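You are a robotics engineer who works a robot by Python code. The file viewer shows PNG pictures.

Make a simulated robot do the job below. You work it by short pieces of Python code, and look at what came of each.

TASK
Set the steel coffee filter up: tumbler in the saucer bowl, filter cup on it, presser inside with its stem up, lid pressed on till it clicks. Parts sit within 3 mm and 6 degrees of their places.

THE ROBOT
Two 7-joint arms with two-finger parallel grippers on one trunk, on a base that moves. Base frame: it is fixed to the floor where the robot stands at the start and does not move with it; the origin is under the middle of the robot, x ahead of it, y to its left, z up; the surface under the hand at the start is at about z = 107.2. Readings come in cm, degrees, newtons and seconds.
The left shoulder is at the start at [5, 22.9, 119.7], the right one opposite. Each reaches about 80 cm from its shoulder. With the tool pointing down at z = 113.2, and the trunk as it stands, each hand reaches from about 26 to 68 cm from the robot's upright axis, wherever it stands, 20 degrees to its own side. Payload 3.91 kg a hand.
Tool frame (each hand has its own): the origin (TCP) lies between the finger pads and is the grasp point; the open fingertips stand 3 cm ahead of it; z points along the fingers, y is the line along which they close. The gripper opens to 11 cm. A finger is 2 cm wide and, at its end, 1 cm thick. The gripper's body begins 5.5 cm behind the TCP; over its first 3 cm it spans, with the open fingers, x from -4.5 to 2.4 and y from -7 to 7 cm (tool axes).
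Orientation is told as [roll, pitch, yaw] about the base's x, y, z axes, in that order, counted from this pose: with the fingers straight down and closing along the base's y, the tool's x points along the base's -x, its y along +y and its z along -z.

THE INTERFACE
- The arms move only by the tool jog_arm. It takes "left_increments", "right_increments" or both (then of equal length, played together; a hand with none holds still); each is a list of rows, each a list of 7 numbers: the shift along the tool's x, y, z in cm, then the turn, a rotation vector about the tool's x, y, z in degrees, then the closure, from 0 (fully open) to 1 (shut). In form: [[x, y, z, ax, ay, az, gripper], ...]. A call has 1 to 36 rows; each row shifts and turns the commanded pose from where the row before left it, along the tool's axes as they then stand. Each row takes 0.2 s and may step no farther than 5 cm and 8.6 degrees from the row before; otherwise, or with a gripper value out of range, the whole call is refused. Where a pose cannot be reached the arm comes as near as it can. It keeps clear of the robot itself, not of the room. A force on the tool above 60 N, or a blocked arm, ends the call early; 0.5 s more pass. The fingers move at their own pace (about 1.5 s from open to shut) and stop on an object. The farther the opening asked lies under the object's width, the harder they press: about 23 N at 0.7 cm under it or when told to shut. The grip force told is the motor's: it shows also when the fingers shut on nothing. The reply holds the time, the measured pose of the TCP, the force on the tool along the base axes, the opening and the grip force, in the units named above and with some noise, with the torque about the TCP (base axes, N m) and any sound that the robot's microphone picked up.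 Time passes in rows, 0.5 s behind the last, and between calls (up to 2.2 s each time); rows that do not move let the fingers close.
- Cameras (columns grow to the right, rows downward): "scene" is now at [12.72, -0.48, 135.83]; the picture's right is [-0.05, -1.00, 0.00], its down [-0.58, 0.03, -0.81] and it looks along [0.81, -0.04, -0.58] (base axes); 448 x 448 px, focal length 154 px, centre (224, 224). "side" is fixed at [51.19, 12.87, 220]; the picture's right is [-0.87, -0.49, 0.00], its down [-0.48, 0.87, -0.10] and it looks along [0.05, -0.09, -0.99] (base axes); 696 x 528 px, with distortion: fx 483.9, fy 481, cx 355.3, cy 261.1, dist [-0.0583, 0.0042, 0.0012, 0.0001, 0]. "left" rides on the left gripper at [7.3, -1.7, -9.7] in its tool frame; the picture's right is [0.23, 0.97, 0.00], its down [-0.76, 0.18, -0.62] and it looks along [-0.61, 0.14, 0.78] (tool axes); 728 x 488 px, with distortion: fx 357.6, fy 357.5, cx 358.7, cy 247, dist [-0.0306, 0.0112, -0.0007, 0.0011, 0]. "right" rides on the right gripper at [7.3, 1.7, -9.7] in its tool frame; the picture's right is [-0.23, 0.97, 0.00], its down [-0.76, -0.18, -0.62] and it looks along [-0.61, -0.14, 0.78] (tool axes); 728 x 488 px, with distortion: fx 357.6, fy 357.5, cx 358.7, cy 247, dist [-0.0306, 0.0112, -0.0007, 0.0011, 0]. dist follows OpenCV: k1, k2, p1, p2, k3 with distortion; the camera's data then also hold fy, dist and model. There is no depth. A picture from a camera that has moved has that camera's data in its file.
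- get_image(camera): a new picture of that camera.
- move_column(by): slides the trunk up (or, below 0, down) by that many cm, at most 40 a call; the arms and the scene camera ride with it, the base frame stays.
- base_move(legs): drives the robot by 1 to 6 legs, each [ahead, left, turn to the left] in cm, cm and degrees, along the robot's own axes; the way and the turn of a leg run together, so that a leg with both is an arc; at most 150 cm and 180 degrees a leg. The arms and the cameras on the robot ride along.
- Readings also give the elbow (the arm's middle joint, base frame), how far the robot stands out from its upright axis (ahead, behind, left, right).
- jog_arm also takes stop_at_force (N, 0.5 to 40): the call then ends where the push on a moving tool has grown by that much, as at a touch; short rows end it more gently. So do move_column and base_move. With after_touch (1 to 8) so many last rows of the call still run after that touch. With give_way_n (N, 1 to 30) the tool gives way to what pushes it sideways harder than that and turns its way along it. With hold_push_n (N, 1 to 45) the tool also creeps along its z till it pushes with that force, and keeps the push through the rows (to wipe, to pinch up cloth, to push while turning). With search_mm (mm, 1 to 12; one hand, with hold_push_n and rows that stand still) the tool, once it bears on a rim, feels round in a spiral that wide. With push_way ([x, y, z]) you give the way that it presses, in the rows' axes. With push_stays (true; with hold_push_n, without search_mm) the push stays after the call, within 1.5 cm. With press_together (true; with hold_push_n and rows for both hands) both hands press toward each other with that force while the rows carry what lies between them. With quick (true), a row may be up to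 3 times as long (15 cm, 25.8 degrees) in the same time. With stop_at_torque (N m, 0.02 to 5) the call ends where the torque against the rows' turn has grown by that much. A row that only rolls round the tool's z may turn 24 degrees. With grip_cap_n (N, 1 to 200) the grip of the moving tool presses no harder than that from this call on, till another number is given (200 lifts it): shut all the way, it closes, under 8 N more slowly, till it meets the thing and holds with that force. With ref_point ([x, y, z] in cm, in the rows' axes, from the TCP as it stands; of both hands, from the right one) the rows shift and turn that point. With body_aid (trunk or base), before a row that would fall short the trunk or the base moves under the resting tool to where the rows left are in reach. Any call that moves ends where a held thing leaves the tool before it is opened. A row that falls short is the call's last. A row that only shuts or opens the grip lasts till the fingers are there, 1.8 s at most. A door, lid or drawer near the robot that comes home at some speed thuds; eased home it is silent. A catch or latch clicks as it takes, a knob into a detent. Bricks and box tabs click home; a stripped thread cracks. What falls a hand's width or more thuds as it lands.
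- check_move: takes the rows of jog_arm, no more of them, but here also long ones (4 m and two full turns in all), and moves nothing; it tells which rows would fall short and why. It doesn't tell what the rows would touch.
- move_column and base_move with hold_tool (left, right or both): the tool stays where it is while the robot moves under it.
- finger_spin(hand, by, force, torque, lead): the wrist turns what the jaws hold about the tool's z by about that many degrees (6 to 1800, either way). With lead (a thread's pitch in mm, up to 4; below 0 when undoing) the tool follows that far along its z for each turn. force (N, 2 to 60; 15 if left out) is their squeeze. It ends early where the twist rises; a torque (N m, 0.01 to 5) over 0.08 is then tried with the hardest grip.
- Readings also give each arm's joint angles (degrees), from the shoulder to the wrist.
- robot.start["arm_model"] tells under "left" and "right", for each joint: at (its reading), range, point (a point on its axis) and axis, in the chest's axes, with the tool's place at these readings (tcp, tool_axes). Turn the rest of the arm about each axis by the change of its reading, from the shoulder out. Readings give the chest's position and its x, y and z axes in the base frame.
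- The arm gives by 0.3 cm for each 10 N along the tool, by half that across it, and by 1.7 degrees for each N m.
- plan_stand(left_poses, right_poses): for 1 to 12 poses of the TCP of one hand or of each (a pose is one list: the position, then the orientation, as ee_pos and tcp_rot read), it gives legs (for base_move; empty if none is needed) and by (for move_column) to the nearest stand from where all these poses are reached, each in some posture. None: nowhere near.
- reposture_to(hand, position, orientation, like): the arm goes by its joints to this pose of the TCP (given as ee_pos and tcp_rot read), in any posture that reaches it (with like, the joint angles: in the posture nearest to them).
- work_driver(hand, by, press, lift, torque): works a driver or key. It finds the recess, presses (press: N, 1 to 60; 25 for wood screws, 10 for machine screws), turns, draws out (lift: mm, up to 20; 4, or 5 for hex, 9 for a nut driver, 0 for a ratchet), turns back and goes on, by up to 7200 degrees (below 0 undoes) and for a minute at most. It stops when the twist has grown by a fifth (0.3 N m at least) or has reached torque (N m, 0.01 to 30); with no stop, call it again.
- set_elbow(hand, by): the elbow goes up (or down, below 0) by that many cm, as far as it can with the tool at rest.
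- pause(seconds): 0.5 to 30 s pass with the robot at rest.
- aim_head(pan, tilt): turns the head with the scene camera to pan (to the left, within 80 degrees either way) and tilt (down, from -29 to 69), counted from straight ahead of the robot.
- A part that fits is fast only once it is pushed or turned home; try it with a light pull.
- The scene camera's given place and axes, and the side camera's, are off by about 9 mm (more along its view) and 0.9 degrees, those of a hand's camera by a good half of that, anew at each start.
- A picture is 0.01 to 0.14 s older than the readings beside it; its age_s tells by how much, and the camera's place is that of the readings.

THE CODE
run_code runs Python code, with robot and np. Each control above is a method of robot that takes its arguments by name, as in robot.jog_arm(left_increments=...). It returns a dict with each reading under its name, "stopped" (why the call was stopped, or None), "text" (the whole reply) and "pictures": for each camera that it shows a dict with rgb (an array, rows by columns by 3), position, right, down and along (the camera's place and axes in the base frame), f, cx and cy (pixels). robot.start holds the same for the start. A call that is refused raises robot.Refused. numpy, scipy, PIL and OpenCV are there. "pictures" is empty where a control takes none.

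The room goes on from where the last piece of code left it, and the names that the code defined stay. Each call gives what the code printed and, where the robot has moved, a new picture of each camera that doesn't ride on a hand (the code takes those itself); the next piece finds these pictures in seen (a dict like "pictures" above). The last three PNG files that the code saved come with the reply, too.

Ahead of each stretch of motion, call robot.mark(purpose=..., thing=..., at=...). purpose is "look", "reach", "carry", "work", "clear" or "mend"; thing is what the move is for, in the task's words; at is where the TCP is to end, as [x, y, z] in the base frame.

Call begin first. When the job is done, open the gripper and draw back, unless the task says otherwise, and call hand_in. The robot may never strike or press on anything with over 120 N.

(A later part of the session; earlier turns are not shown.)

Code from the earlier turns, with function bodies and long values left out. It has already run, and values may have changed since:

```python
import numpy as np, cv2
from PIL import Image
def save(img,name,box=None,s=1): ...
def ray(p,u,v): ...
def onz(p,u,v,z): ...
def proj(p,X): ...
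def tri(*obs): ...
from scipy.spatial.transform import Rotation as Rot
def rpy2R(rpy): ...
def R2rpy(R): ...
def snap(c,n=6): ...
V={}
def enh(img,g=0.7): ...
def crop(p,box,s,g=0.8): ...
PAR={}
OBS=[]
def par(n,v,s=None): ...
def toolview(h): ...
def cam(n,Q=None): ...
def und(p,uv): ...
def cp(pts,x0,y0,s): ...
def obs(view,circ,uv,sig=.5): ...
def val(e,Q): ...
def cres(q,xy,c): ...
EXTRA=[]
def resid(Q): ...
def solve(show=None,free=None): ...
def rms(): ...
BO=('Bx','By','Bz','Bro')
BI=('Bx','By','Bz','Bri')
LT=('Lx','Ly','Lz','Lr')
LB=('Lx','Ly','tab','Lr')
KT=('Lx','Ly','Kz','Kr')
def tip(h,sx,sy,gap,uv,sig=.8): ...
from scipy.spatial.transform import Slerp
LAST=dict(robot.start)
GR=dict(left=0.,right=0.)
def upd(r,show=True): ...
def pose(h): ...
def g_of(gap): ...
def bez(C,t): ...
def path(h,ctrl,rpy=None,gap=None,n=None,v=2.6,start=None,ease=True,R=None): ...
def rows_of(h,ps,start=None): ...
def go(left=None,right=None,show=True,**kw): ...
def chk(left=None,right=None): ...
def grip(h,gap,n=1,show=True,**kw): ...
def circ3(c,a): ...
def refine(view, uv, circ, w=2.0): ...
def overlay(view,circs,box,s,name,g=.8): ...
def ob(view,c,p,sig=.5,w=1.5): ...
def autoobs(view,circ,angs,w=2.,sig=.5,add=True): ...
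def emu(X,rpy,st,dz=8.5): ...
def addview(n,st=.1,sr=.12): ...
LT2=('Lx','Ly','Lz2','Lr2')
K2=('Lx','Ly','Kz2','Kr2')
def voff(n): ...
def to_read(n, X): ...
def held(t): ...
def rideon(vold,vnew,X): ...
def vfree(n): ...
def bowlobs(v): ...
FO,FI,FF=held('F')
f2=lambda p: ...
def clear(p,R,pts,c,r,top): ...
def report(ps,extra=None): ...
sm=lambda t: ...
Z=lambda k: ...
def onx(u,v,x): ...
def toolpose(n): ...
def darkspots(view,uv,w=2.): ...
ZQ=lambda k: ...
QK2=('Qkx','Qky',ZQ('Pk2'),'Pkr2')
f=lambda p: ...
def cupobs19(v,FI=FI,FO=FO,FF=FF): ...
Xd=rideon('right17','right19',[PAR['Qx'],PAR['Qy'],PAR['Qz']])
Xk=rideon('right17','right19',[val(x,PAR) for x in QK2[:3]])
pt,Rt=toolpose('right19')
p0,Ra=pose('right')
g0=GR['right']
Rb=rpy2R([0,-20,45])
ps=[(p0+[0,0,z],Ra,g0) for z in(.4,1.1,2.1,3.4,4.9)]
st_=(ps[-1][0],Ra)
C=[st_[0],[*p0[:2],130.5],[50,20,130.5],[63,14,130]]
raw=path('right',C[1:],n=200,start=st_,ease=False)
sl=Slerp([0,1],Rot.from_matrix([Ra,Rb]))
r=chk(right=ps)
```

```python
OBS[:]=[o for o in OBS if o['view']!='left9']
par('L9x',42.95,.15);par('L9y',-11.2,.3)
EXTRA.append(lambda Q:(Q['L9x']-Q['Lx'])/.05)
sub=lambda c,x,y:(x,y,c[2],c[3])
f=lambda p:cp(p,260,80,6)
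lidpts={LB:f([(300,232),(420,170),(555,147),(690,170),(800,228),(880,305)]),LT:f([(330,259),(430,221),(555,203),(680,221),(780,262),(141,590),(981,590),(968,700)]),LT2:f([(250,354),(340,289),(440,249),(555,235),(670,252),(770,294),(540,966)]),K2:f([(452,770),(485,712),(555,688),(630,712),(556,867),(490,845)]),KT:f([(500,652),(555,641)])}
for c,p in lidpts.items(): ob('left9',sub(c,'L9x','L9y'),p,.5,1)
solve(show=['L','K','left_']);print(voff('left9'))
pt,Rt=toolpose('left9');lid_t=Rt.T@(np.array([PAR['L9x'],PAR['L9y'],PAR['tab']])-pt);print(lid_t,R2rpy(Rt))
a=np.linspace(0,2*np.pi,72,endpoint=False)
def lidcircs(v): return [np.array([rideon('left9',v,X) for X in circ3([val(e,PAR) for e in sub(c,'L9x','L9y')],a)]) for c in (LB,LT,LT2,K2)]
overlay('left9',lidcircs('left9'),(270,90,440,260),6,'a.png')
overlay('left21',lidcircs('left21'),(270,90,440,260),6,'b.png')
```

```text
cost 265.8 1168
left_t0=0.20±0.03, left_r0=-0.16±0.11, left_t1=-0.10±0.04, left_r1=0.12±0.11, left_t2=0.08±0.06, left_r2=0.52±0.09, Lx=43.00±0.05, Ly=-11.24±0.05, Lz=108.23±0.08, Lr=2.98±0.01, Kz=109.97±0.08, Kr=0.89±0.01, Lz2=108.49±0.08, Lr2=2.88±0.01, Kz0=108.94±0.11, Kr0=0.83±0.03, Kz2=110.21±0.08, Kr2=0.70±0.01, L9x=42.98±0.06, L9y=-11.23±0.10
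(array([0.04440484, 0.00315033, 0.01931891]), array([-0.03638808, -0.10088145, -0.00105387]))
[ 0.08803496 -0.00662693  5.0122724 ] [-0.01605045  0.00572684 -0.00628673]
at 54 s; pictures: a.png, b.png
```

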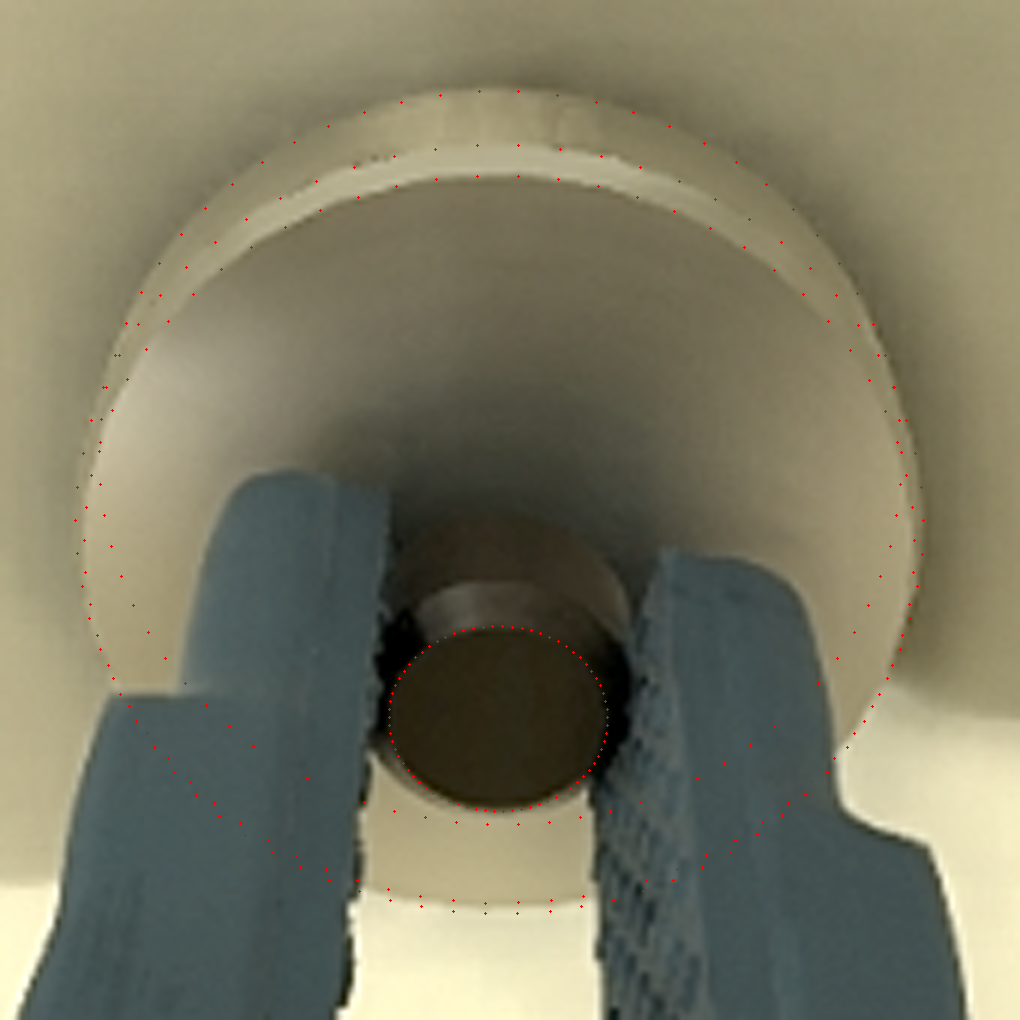

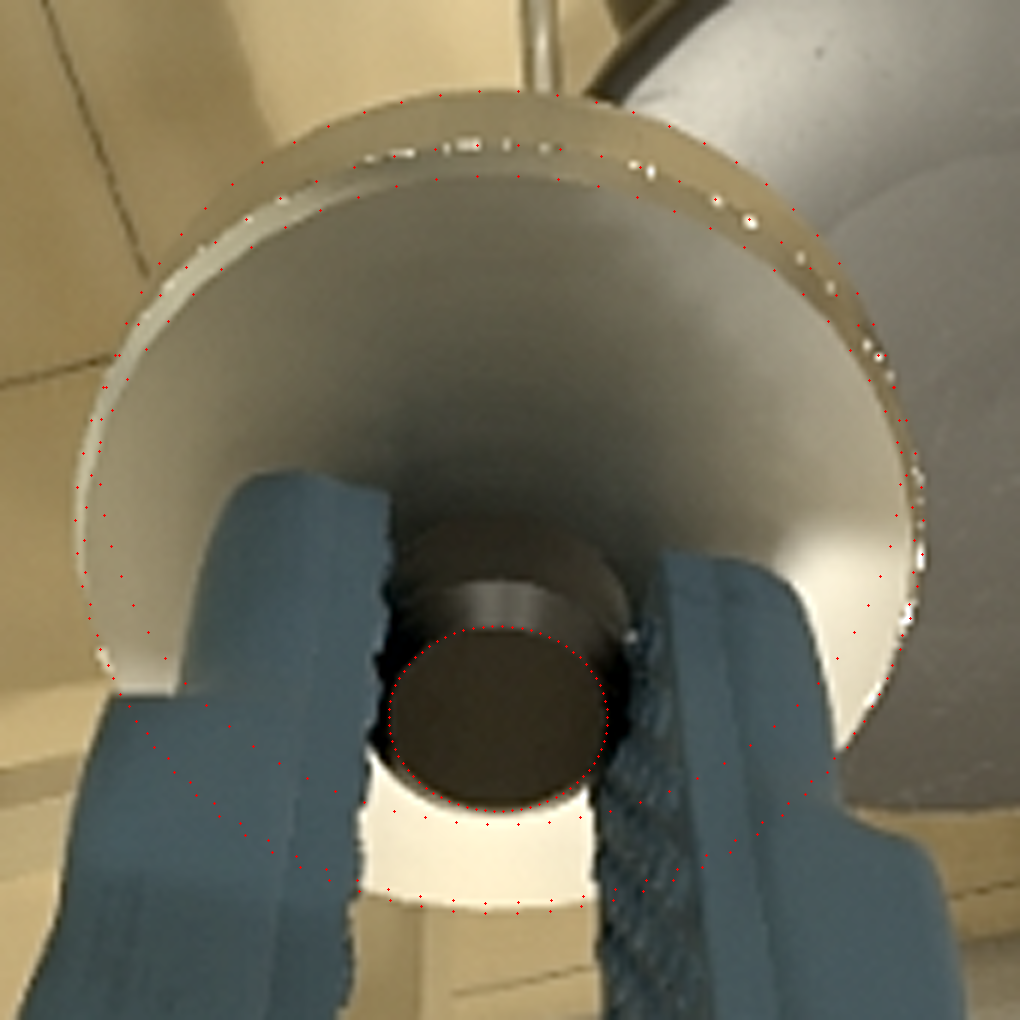

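```python
Rb=rpy2R([0,0,58]);F=np.array([PAR['Fx'],PAR['Fy']+.02,PAR['Fz']]);hov=F+[0,0,2.0]-Rb@lid_t;print(hov)
ps=path('left',[[30,29,129],[*hov[:2],129.5],hov],R=Rb,n=12)
r=chk(ps+[(hov-[0,0,4.2],Rb,GR['left'])]);assert 'every row' in r['text']
robot.mark(purpose='carry',thing='lid',at=list(hov-[0,0,3]))
go(ps)
V['left22']=snap('left');addview('left22',.15,.15);V['scene22']=snap('scene')
overlay('left22',[FO,FI,FF,BO,BI]+lidcircs('left22')[:1],(250,0,470,220),5,'a.png')
```

```text
[ 42.19840166  21.73692399 127.28014745]
every row is in reach
time: 57.3
left_ee_pos: [42.26, 21.74, 127.28]
left_tcp_rot: [0.0, 0.1, 58.2]
left_force: [-0.2, 0.2, 0.4]
left_moment: [-0.01, 0.0, 0.01]
left_finger_gap: 1.66
left_grasp_force: 19.6
left_joint angles: [120.3, -13.0, -94.1, 62.3, -58.7, 94.4, -106.9]
left_elbow: [13.2, 27.8, 143.17]
right_ee_pos: [62.98, 13.97, 130.07]
right_tcp_rot: [0.2, -20.2, 45.2]
right_force: [-0.4, 0.0, -0.3]
right_moment: [0.01, -0.02, -0.01]
right_finger_gap: 11.04
right_grasp_force: 0.1
right_joint angles: [134.2, 69.3, -105.2, 107.4, 96.4, -98.1, 51.4]
right_elbow: [61.88, -18.47, 136.72]
left joints allow a turn about the tool's z of: [70.0, -200.0]
trunk travel left (down, up): [-50.2, 0.1]
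robot x, y, heading: [9.61, -5.84, 60.6]
stands out: [46.9, 29.5, 29.5, 57.8]
chest position: [10.03, -5.91, 128.28]
chest axes: [[0.4916, 0.8708, 0.0], [-0.8708, 0.4916, 0.0], [0.0, 0.0, 1.0]]
head pan, tilt: [-2.8, 35.7]
at 57 s; pictures: scene, side, a.png
```

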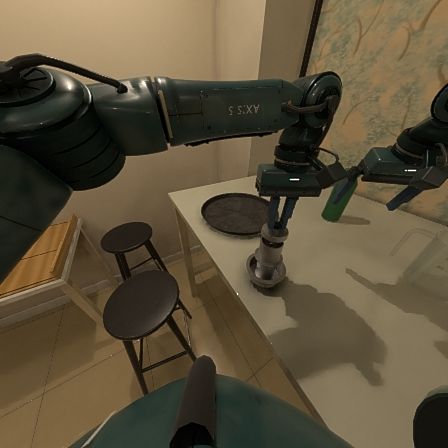

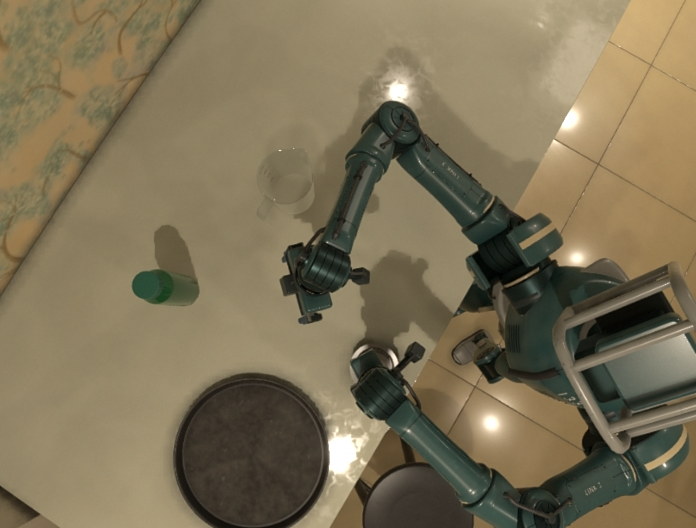

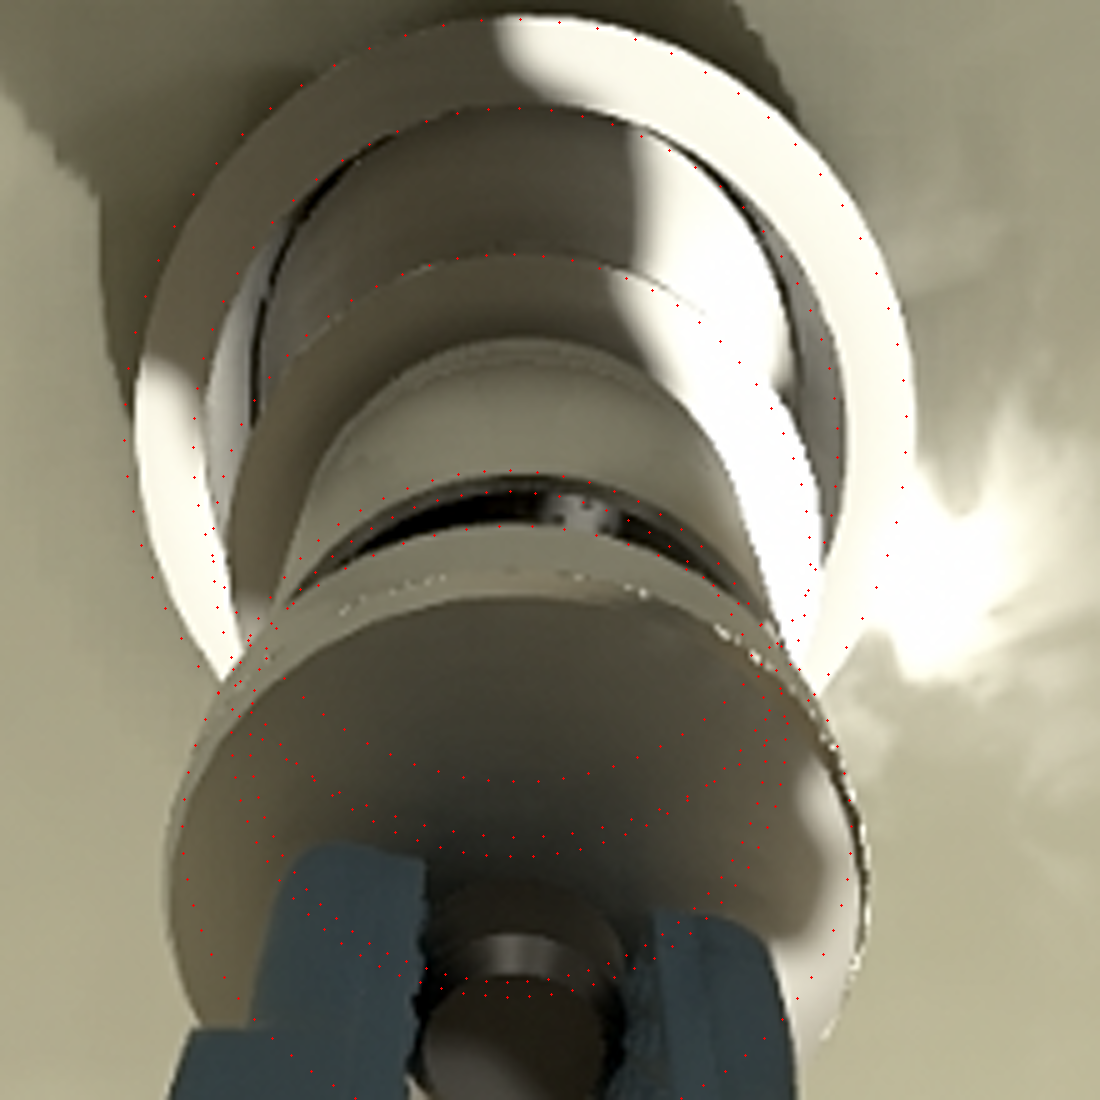

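```python
f=lambda p:cp(p,250,0,5)
ob('left22',BO,f([(134,440),(147,540),(178,620),(205,662),(143,335),(175,235),(225,155),(540,13),(630,29),(720,70),(810,147),(875,245),(908,345),(916,430)]),.6)
ob('left22',BI,f([(520,104),(590,110),(450,113),(790,250),(828,325),(846,420),(840,500),(215,355),(245,272)]),.7)
ob('left22',FF,f([(240,460),(230,530),(808,462),(820,525),(420,270),(540,254),(660,284),(330,320)]),.7,1.2)
ob('left22',FO,f([(350,532),(400,501),(460,481),(530,474),(600,485),(660,511),(710,549)]),.5,1.2)
SIL=[]
def sil(view,uv,cx,cy,r,sig=.6):
    xy=und(V[view],uv)
    def fn(Q):
        q=cam(view,Q);c=np.array([val(cx,Q),val(cy,Q)])-q['position'][:2]
        def G(xy):
            d=(np.c_[xy,np.ones(len(xy))]@q['M'].T)[:,:2];d/=np.linalg.norm(d,axis=1)[:,None]
            return np.abs(d[:,0]*c[1]-d[:,1]*c[0])-val(r,Q)
        e=.1/q['f'];g=G(xy);return g/(np.hypot(G(xy+[e,0])-g,G(xy+[0,e])-g)*10)/sig
    EXTRA.append(fn);return fn
s22=sil('left22',f([(283,570),(303,512),(738,497),(757,562)]),'Fx','Fy','Cro')
solve(show=['F','B','L9','Cr']);print(voff('left22'),s22(PAR))
def lidpos(v): return rideon('left9',v,[PAR['L9x'],PAR['L9y'],PAR['tab']])
print(lidpos('left22'),R2rpy(toolpose('left22')[1]))
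overlay('left22',[FO,FI,FF,BO,BI]+lidcircs('left22')[:1],(250,0,470,220),5,'a.png')
```

```text
cost 272.7 1216
Bx=42.09±0.05, By=21.62±0.05, Bz=110.94±0.08, Bro=5.42±0.01, Bri=4.48±0.01, Brf=4.25±0.03, Cri=2.54±0.01, Crf=3.62±0.02, Cro=2.73±0.01, Fx=42.16±0.05, Fy=21.67±0.05, Fz=120.25±0.07, Ffx=42.16±0.05, Ffy=21.69±0.05, L9x=42.98±0.06, L9y=-11.23±0.10
(array([ 0.10829259, -0.10748023,  0.02553686]), array([ 0.16432788, -0.05630504, -0.01775588])) [0.81245221 0.21442558 0.58328016 0.13923045]
[ 42.23271185  21.69882913 122.43019102] [1.89046942e-01 4.81395251e-02 5.82746731e+01]
at 57 s; pictures: a.png
```

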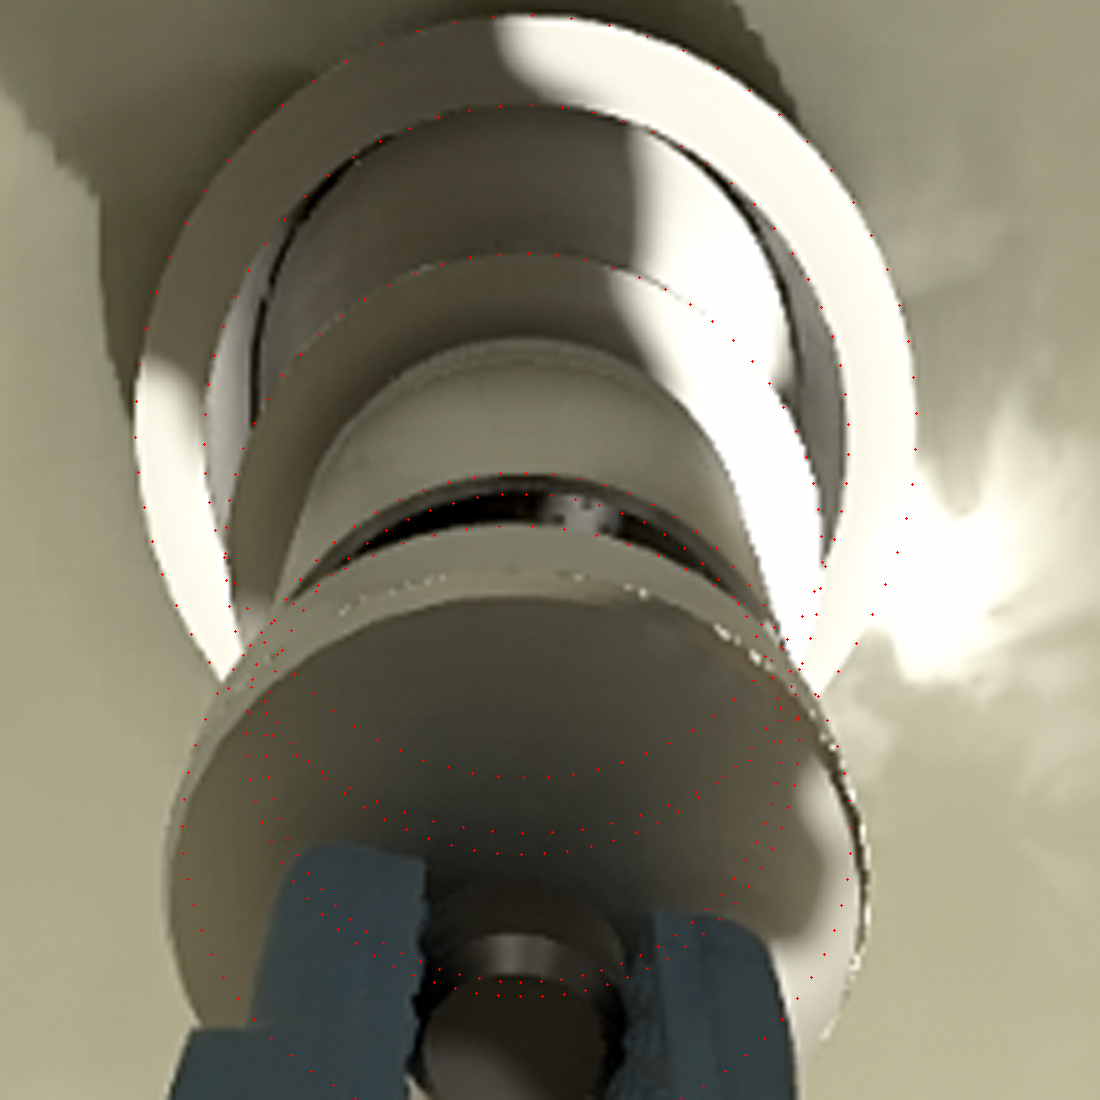

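```python
p0,R=pose('left');e=np.array([PAR['Fx'],PAR['Fy']])-lidpos('left22')[:2]
go([(p0+[*e,-z],R,GR['left']) for z in (.3,.75,1.2,1.6,1.9,2.1,2.28,2.46,2.64,2.82,3.0,3.15,3.3)],stop_at_force=3)
V['left23']=snap('left');addview('left23',.15,.15);V['scene23']=snap('scene')
for a_,b_ in zip(vfree('left23'),vfree('left22')): PAR[a_]=PAR[b_]
print(lidpos('left23'))
overlay('left23',[FF,BO,BI]+lidcircs('left23'),(240,0,480,250),5,'a.png')
overlay('scene23',[],(235,215,305,295),12,'b.png')
```

```text
time: 60.4
left_ee_pos: [42.23, 21.69, 124.33]
left_tcp_rot: [-0.1, 0.1, 58.3]
left_force: [0.1, -0.7, 0.3]
left_moment: [0.07, -0.04, 0.01]
left_finger_gap: 1.66
left_grasp_force: 19.8
left_joint angles: [117.7, -12.0, -95.6, 66.6, -60.6, 90.8, -104.8]
left_elbow: [12.95, 28.92, 141.76]
right_ee_pos: [62.98, 13.96, 130.07]
right_tcp_rot: [0.3, -20.2, 45.1]
right_force: [0.3, 0.2, -1.0]
right_moment: [-0.01, -0.02, 0.02]
right_finger_gap: 11.04
right_grasp_force: 0.1
right_joint angles: [134.2, 69.3, -105.2, 107.4, 96.4, -98.1, 51.4]
right_elbow: [61.88, -18.47, 136.72]
left joints allow a turn about the tool's z of: [70.0, -200.0]
trunk travel left (down, up): [-50.3, 0.0]
robot x, y, heading: [9.61, -5.84, 60.6]
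stands out: [46.9, 29.5, 29.5, 57.8]
chest position: [10.02, -5.91, 128.28]
chest axes: [[0.4916, 0.8708, 0.0001], [-0.8708, 0.4916, 0.0], [-0.0001, -0.0001, 1.0]]
head pan, tilt: [-2.8, 35.7]
stopped in row 13 (left hand): the force on the tool changed by as much as was asked; the commanded pose now lies on the row's line, as far along as the tool got
[ 42.21827057  21.71319306 119.39311217]
at 60 s; pictures: scene, side, a.png, b.png
```

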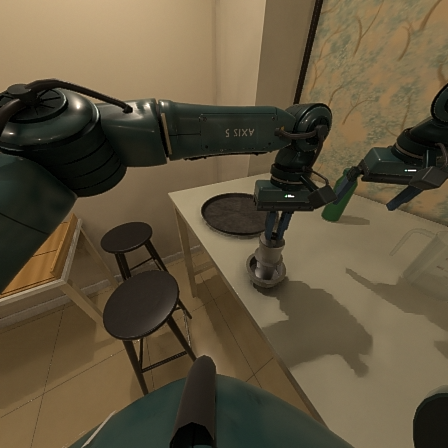

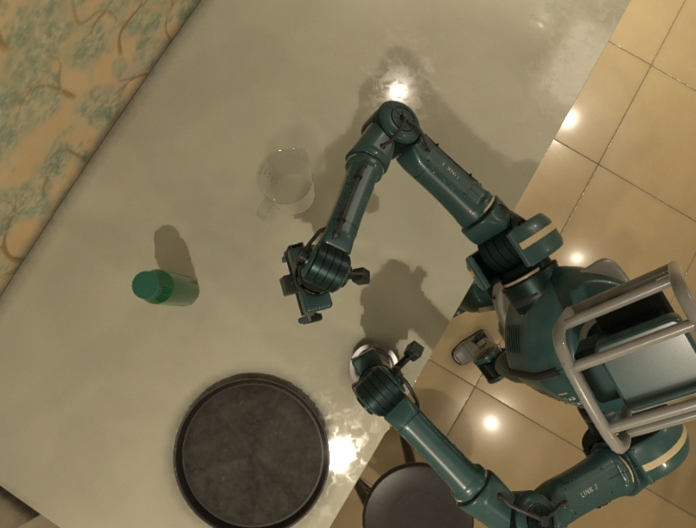

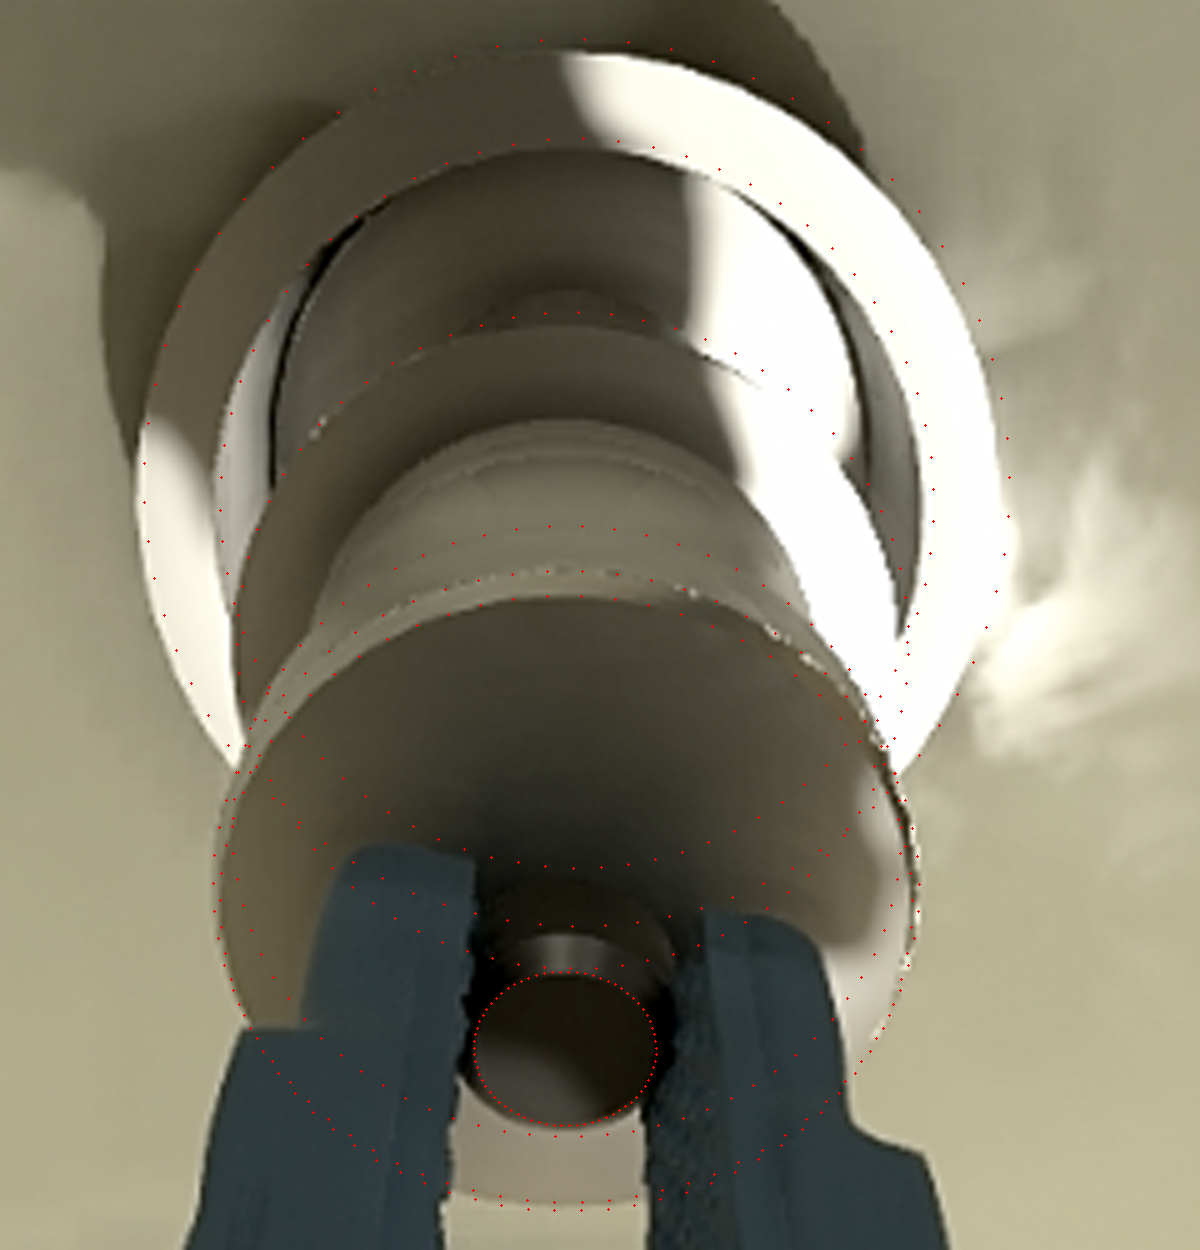

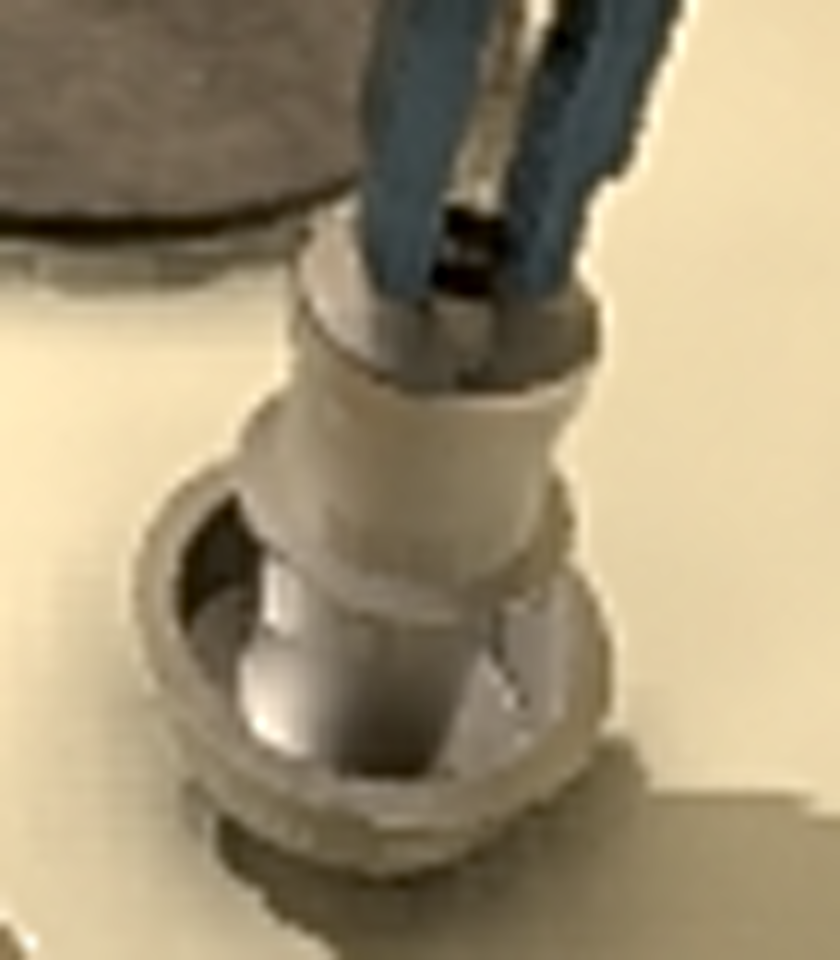

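```python
f=lambda p:cp(p,240,0,5)
def lo(v,w=1.5):
    ob(v,BO,f([(135,490),(145,590),(172,670),(210,732),(170,320),(215,235),(600,52),(700,70),(790,113),(880,185),(945,275),(985,380)]),.6,w)
    ob(v,BI,f([(480,158),(560,148),(640,155),(870,330),(908,420),(920,520),(912,600),(225,385),(262,315)]),.7,w)
lo('left23');solve(free=vfree('left23'));print(voff('left23'),lidpos('left23'))
robot.mark(purpose='work',thing='lid',at=list(pose('left')[0]-[0,0,.2]))
r=upd(robot.jog_arm(left_increments=[[0,0,0,0,0,0,GR['left']]]*7,hold_push_n=20))
V['left24']=snap('left');addview('left24',.15,.15)
for a_,b_ in zip(vfree('left24'),vfree('left23')): PAR[a_]=PAR[b_]
overlay('left24',[FF,BO,BI]+lidcircs('left24'),(240,0,480,250),5,'a.png')
```

```text
cost 276.6 1243

(array([-0.01705648, -0.10025661,  0.09519605]), array([-0.02980389,  0.0020657 , -0.00217388])) [ 42.07616816  21.67171124 119.43650455]
time: 62.1
left_ee_pos: [42.05, 21.59, 123.89]
left_tcp_rot: [-0.3, -0.3, 58.5]
left_force: [0.7, 0.3, 19.8]
left_mean force: [0.29, 0.07, 14.6]
left_moment: [0.03, -0.05, 0.02]
left_finger_gap: 1.66
left_grasp_force: 20.1
left_joint angles: [117.2, -11.6, -95.8, 67.6, -61.2, 89.8, -104.3]
left_elbow: [12.81, 29.18, 141.47]
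right_ee_pos: [62.94, 13.88, 130.28]
right_tcp_rot: [0.2, -20.3, 45.0]
right_force: [-0.5, 0.8, 0.1]
right_mean force: [-0.02, -0.21, -0.07]
right_moment: [0.01, 0.03, -0.03]
right_finger_gap: 11.04
right_grasp_force: 0.0
right_joint angles: [134.1, 69.4, -105.2, 107.4, 96.4, -98.0, 51.4]
right_elbow: [61.88, -18.47, 136.72]
left joints allow a turn about the tool's z of: [70.0, -200.0]
trunk travel left (down, up): [-50.3, 0.0]
robot x, y, heading: [9.61, -5.84, 60.6]
stands out: [46.7, 29.5, 29.5, 57.7]
chest position: [9.89, -5.77, 128.34]
chest axes: [[0.4917, 0.8708, 0.0014], [-0.8708, 0.4917, -0.0004], [-0.0011, -0.001, 1.0]]
head pan, tilt: [-2.8, 35.7]
heard: snap
at 62 s; pictures: scene, side, a.png
```

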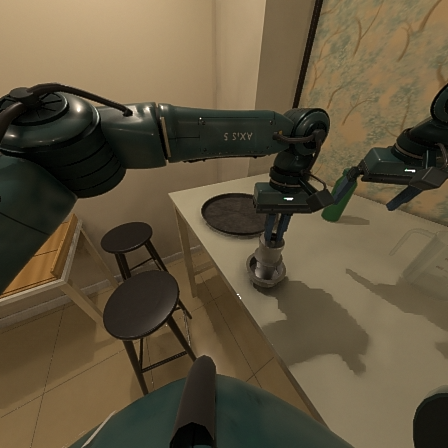

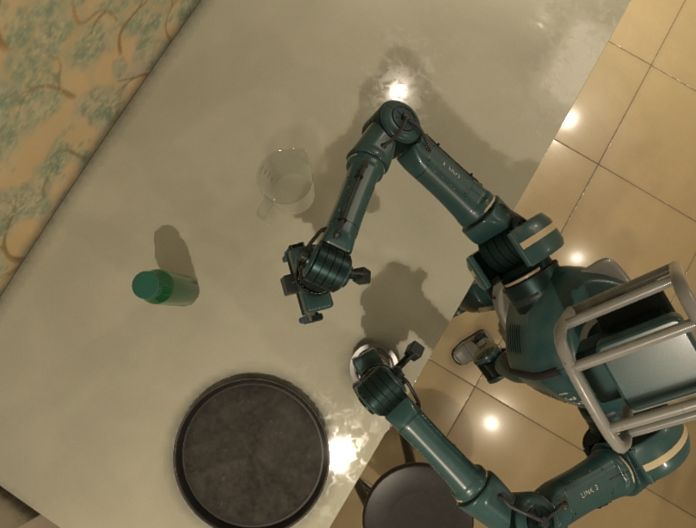

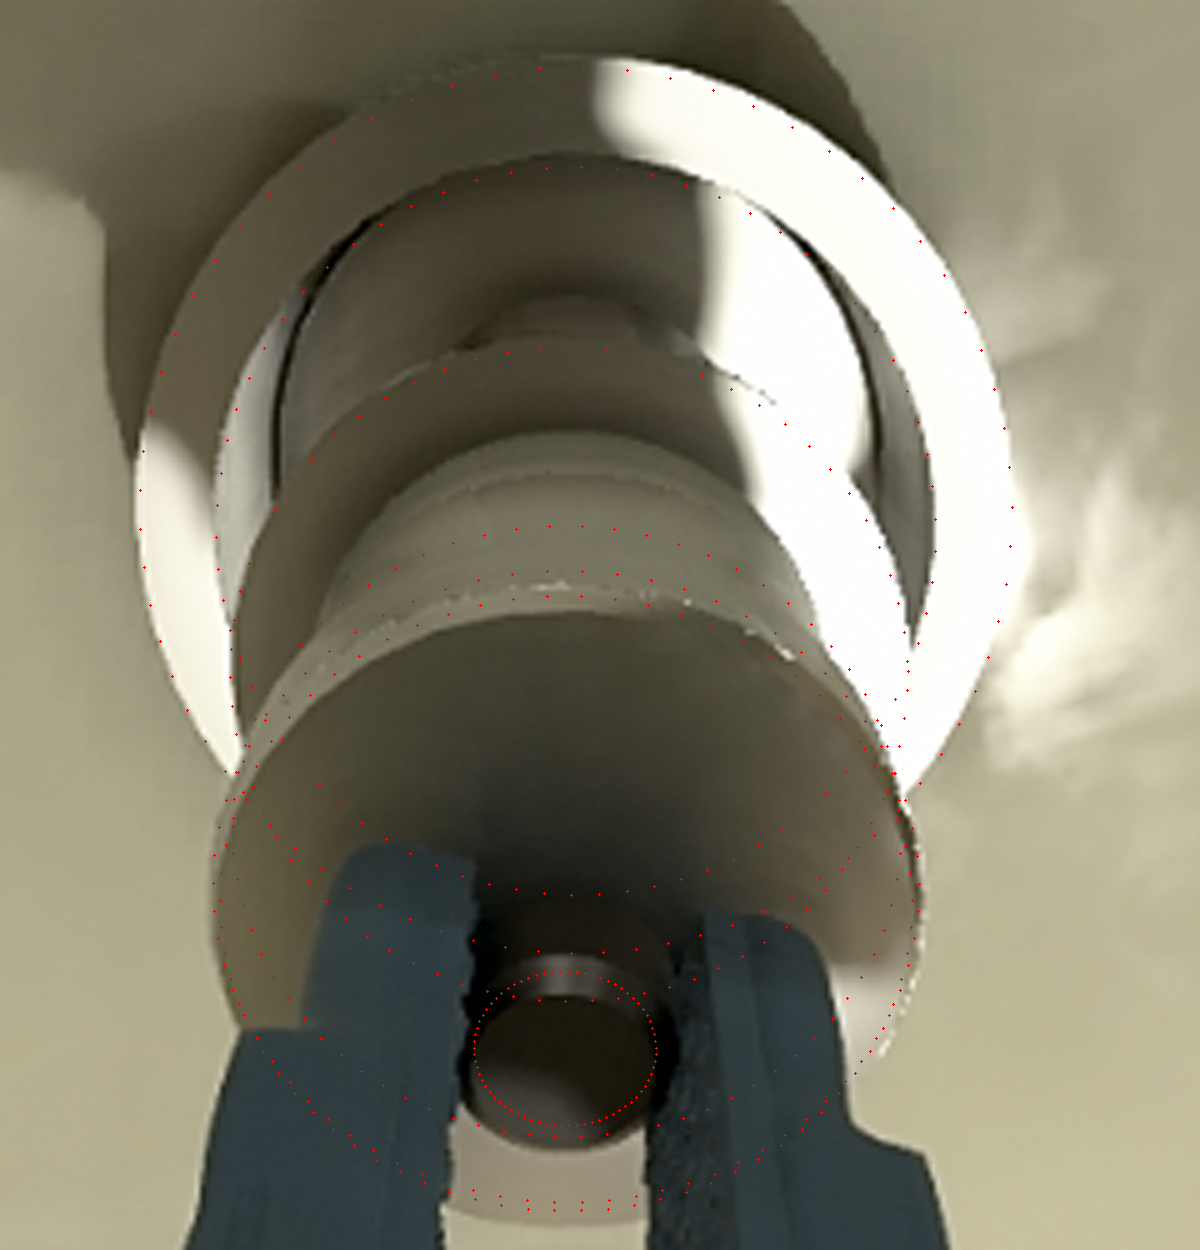

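```python
V['scene24']=snap('scene',10)
robot.mark(purpose='work',thing='lid (light pull to check it)',at=list(pose('left')[0]+[0,0,.25]))
g=GR['left']
r=upd(robot.jog_arm(left_increments=[[0,0,-.12,0,0,0,g]]*2+[[0,0,0,0,0,0,g]]*3))
V['left25']=snap('left');addview('left25',.15,.15);V['scene25']=snap('scene',10)
A=crop(V['left24'],(250,0,470,240),3);B=crop(V['left25'],(250,0,470,240),3)
D=cv2.resize(np.clip(128+3*(V['left25']['img']-V['left24']['img']),0,255).astype(np.uint8)[0:240,250:470],None,fx=3,fy=3,interpolation=cv2.INTER_CUBIC)
Image.fromarray(np.hstack([A,B,D])).save('a.png')
Image.fromarray(np.hstack([crop(V[k],(240,220,300,295),9) for k in('scene23','scene24','scene25')])).save('b.png')
```

```text
time: 63.2
left_ee_pos: [42.07, 21.55, 123.89]
left_tcp_rot: [-0.2, -0.3, 58.1]
left_force: [1.0, 0.9, 17.6]
left_mean force: [0.25, 0.44, 16.7]
left_moment: [-0.03, 0.03, -0.03]
left_finger_gap: 1.66
left_grasp_force: 20.0
left_joint angles: [117.2, -11.7, -95.6, 67.7, -61.4, 89.9, -104.4]
left_elbow: [12.86, 29.05, 141.6]
right_ee_pos: [62.96, 13.92, 130.27]
right_tcp_rot: [0.2, -20.3, 45.0]
right_force: [0.7, -0.1, -0.2]
right_mean force: [0.24, -0.21, -0.07]
right_moment: [-0.02, 0.02, -0.01]
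right_finger_gap: 11.04
right_grasp_force: 0.1
right_joint angles: [134.2, 69.3, -105.2, 107.4, 96.4, -98.1, 51.4]
right_elbow: [61.88, -18.47, 136.72]
left joints allow a turn about the tool's z of: [70.0, -200.0]
trunk travel left (down, up): [-50.3, 0.0]
robot x, y, heading: [9.61, -5.84, 60.6]
stands out: [46.8, 29.5, 29.5, 57.7]
chest position: [9.92, -5.73, 128.33]
chest axes: [[0.4916, 0.8708, 0.001], [-0.8708, 0.4916, -0.0004], [-0.0008, -0.0007, 1.0]]
head pan, tilt: [-2.8, 35.7]
at 63 s; pictures: scene, side, a.png, b.png
```

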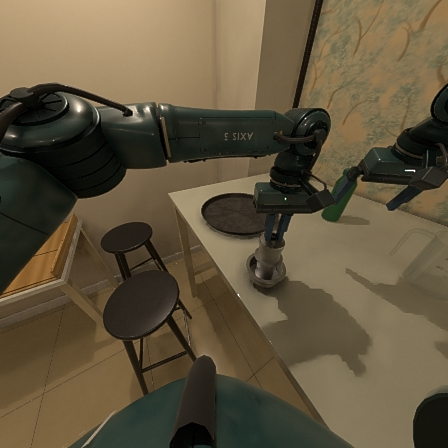

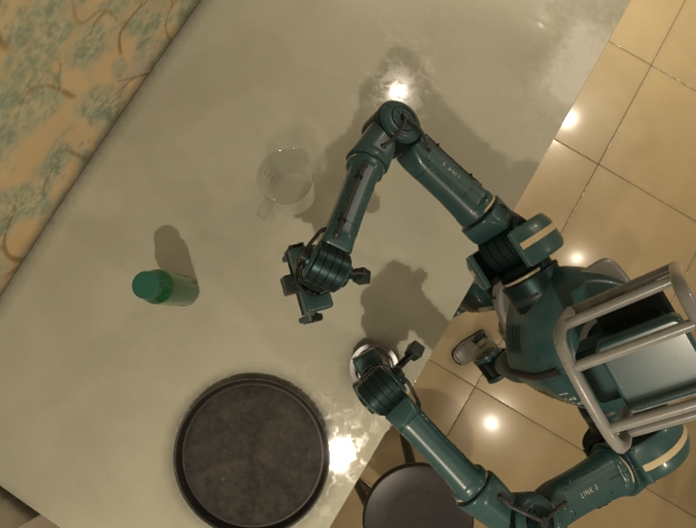

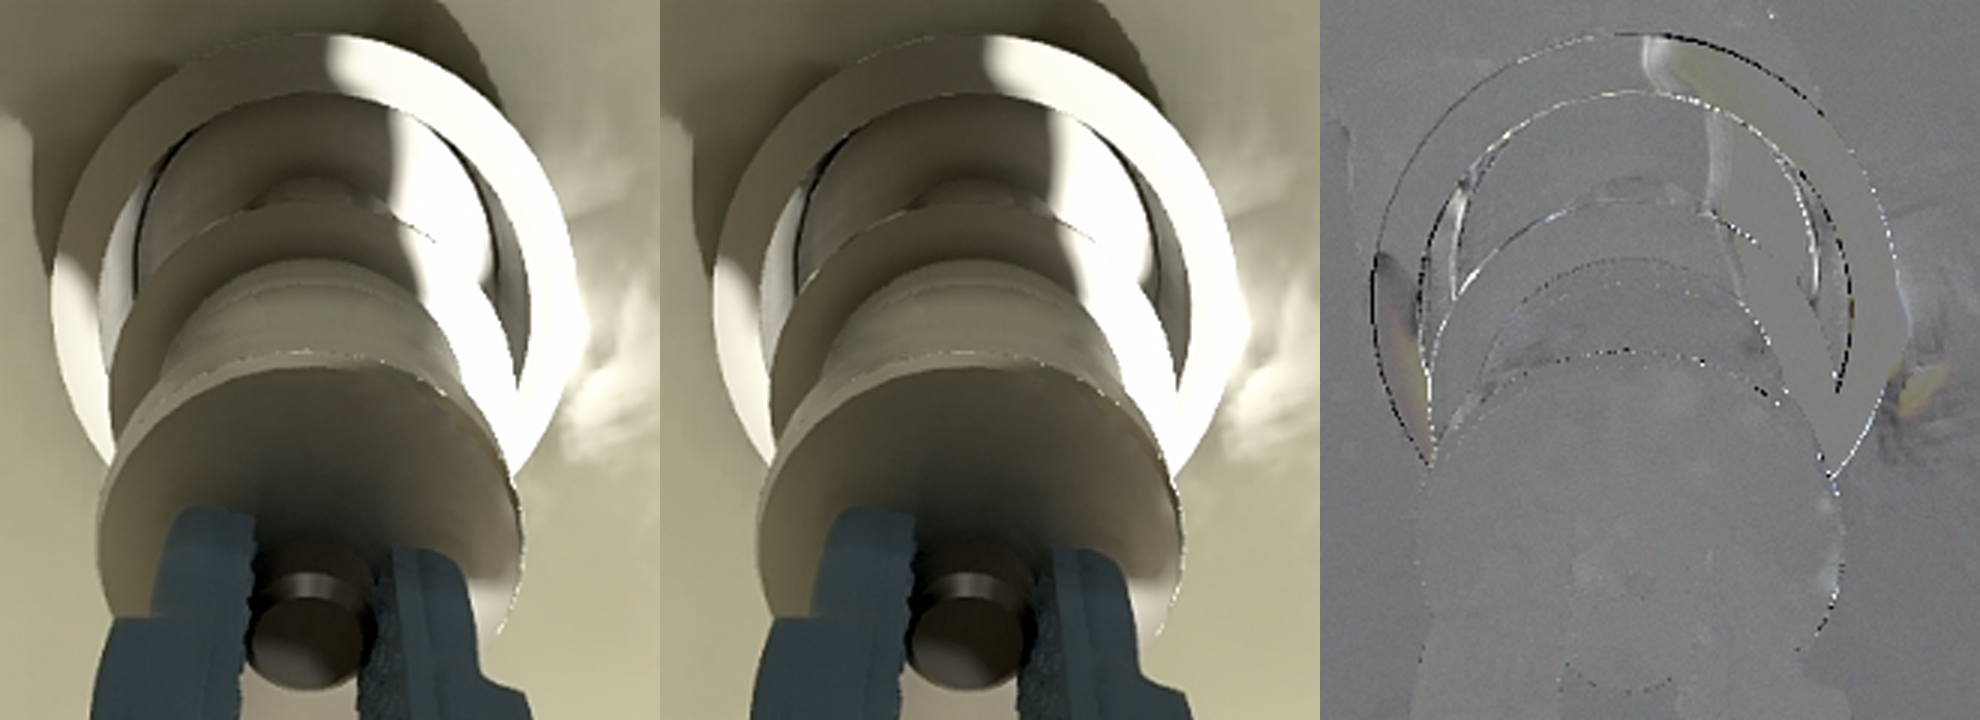

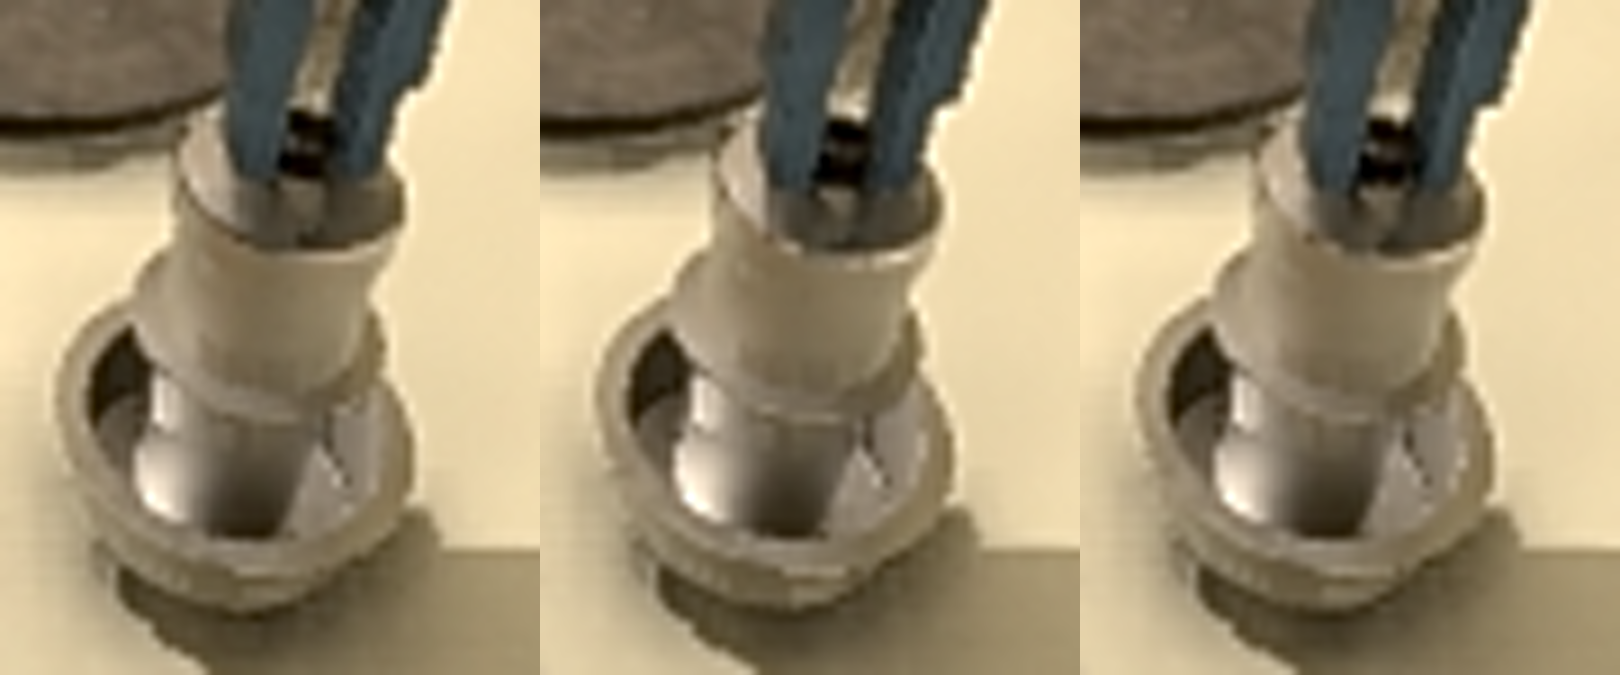

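```python
r=upd(robot.jog_arm(left_increments=[[0,0,-z,0,0,0,g] for z in(.25,.25,.18,.12)]+[[0,0,0,0,0,0,g]]*2),False)
print(LAST['stopped'],pose('left')[0],LAST['left_tcp_rot'],LAST['left_force'],r.get('left_mean force'),LAST['left_finger_gap'],[l for l in r['text'].split('\n') if 'heard' in l])
V['left26']=snap('left');addview('left26',.15,.15);V['scene26']=snap('scene',10)
def cmp(a,b):
    A=crop(V[a],(250,0,470,240),3);B=crop(V[b],(250,0,470,240),3)
    D=cv2.resize(np.clip(128+3*(V[b]['img']-V[a]['img']),0,255).astype(np.uint8)[0:240,250:470],None,fx=3,fy=3,interpolation=cv2.INTER_CUBIC)
    Image.fromarray(np.hstack([A,B,D])).save('a.png')
cmp('left25','left26')
Image.fromarray(np.hstack([crop(V[k],(240,220,300,295),9) for k in('scene23','scene25','scene26')])).save('b.png')
```

```text
None [ 42.01  21.92 123.97] [0.0, -0.1, 58.0] [0.4, 0.9, -1.1] [0.35, -0.22, -0.6] 1.66 []
at 65 s; pictures: scene, side, a.png, b.png
```

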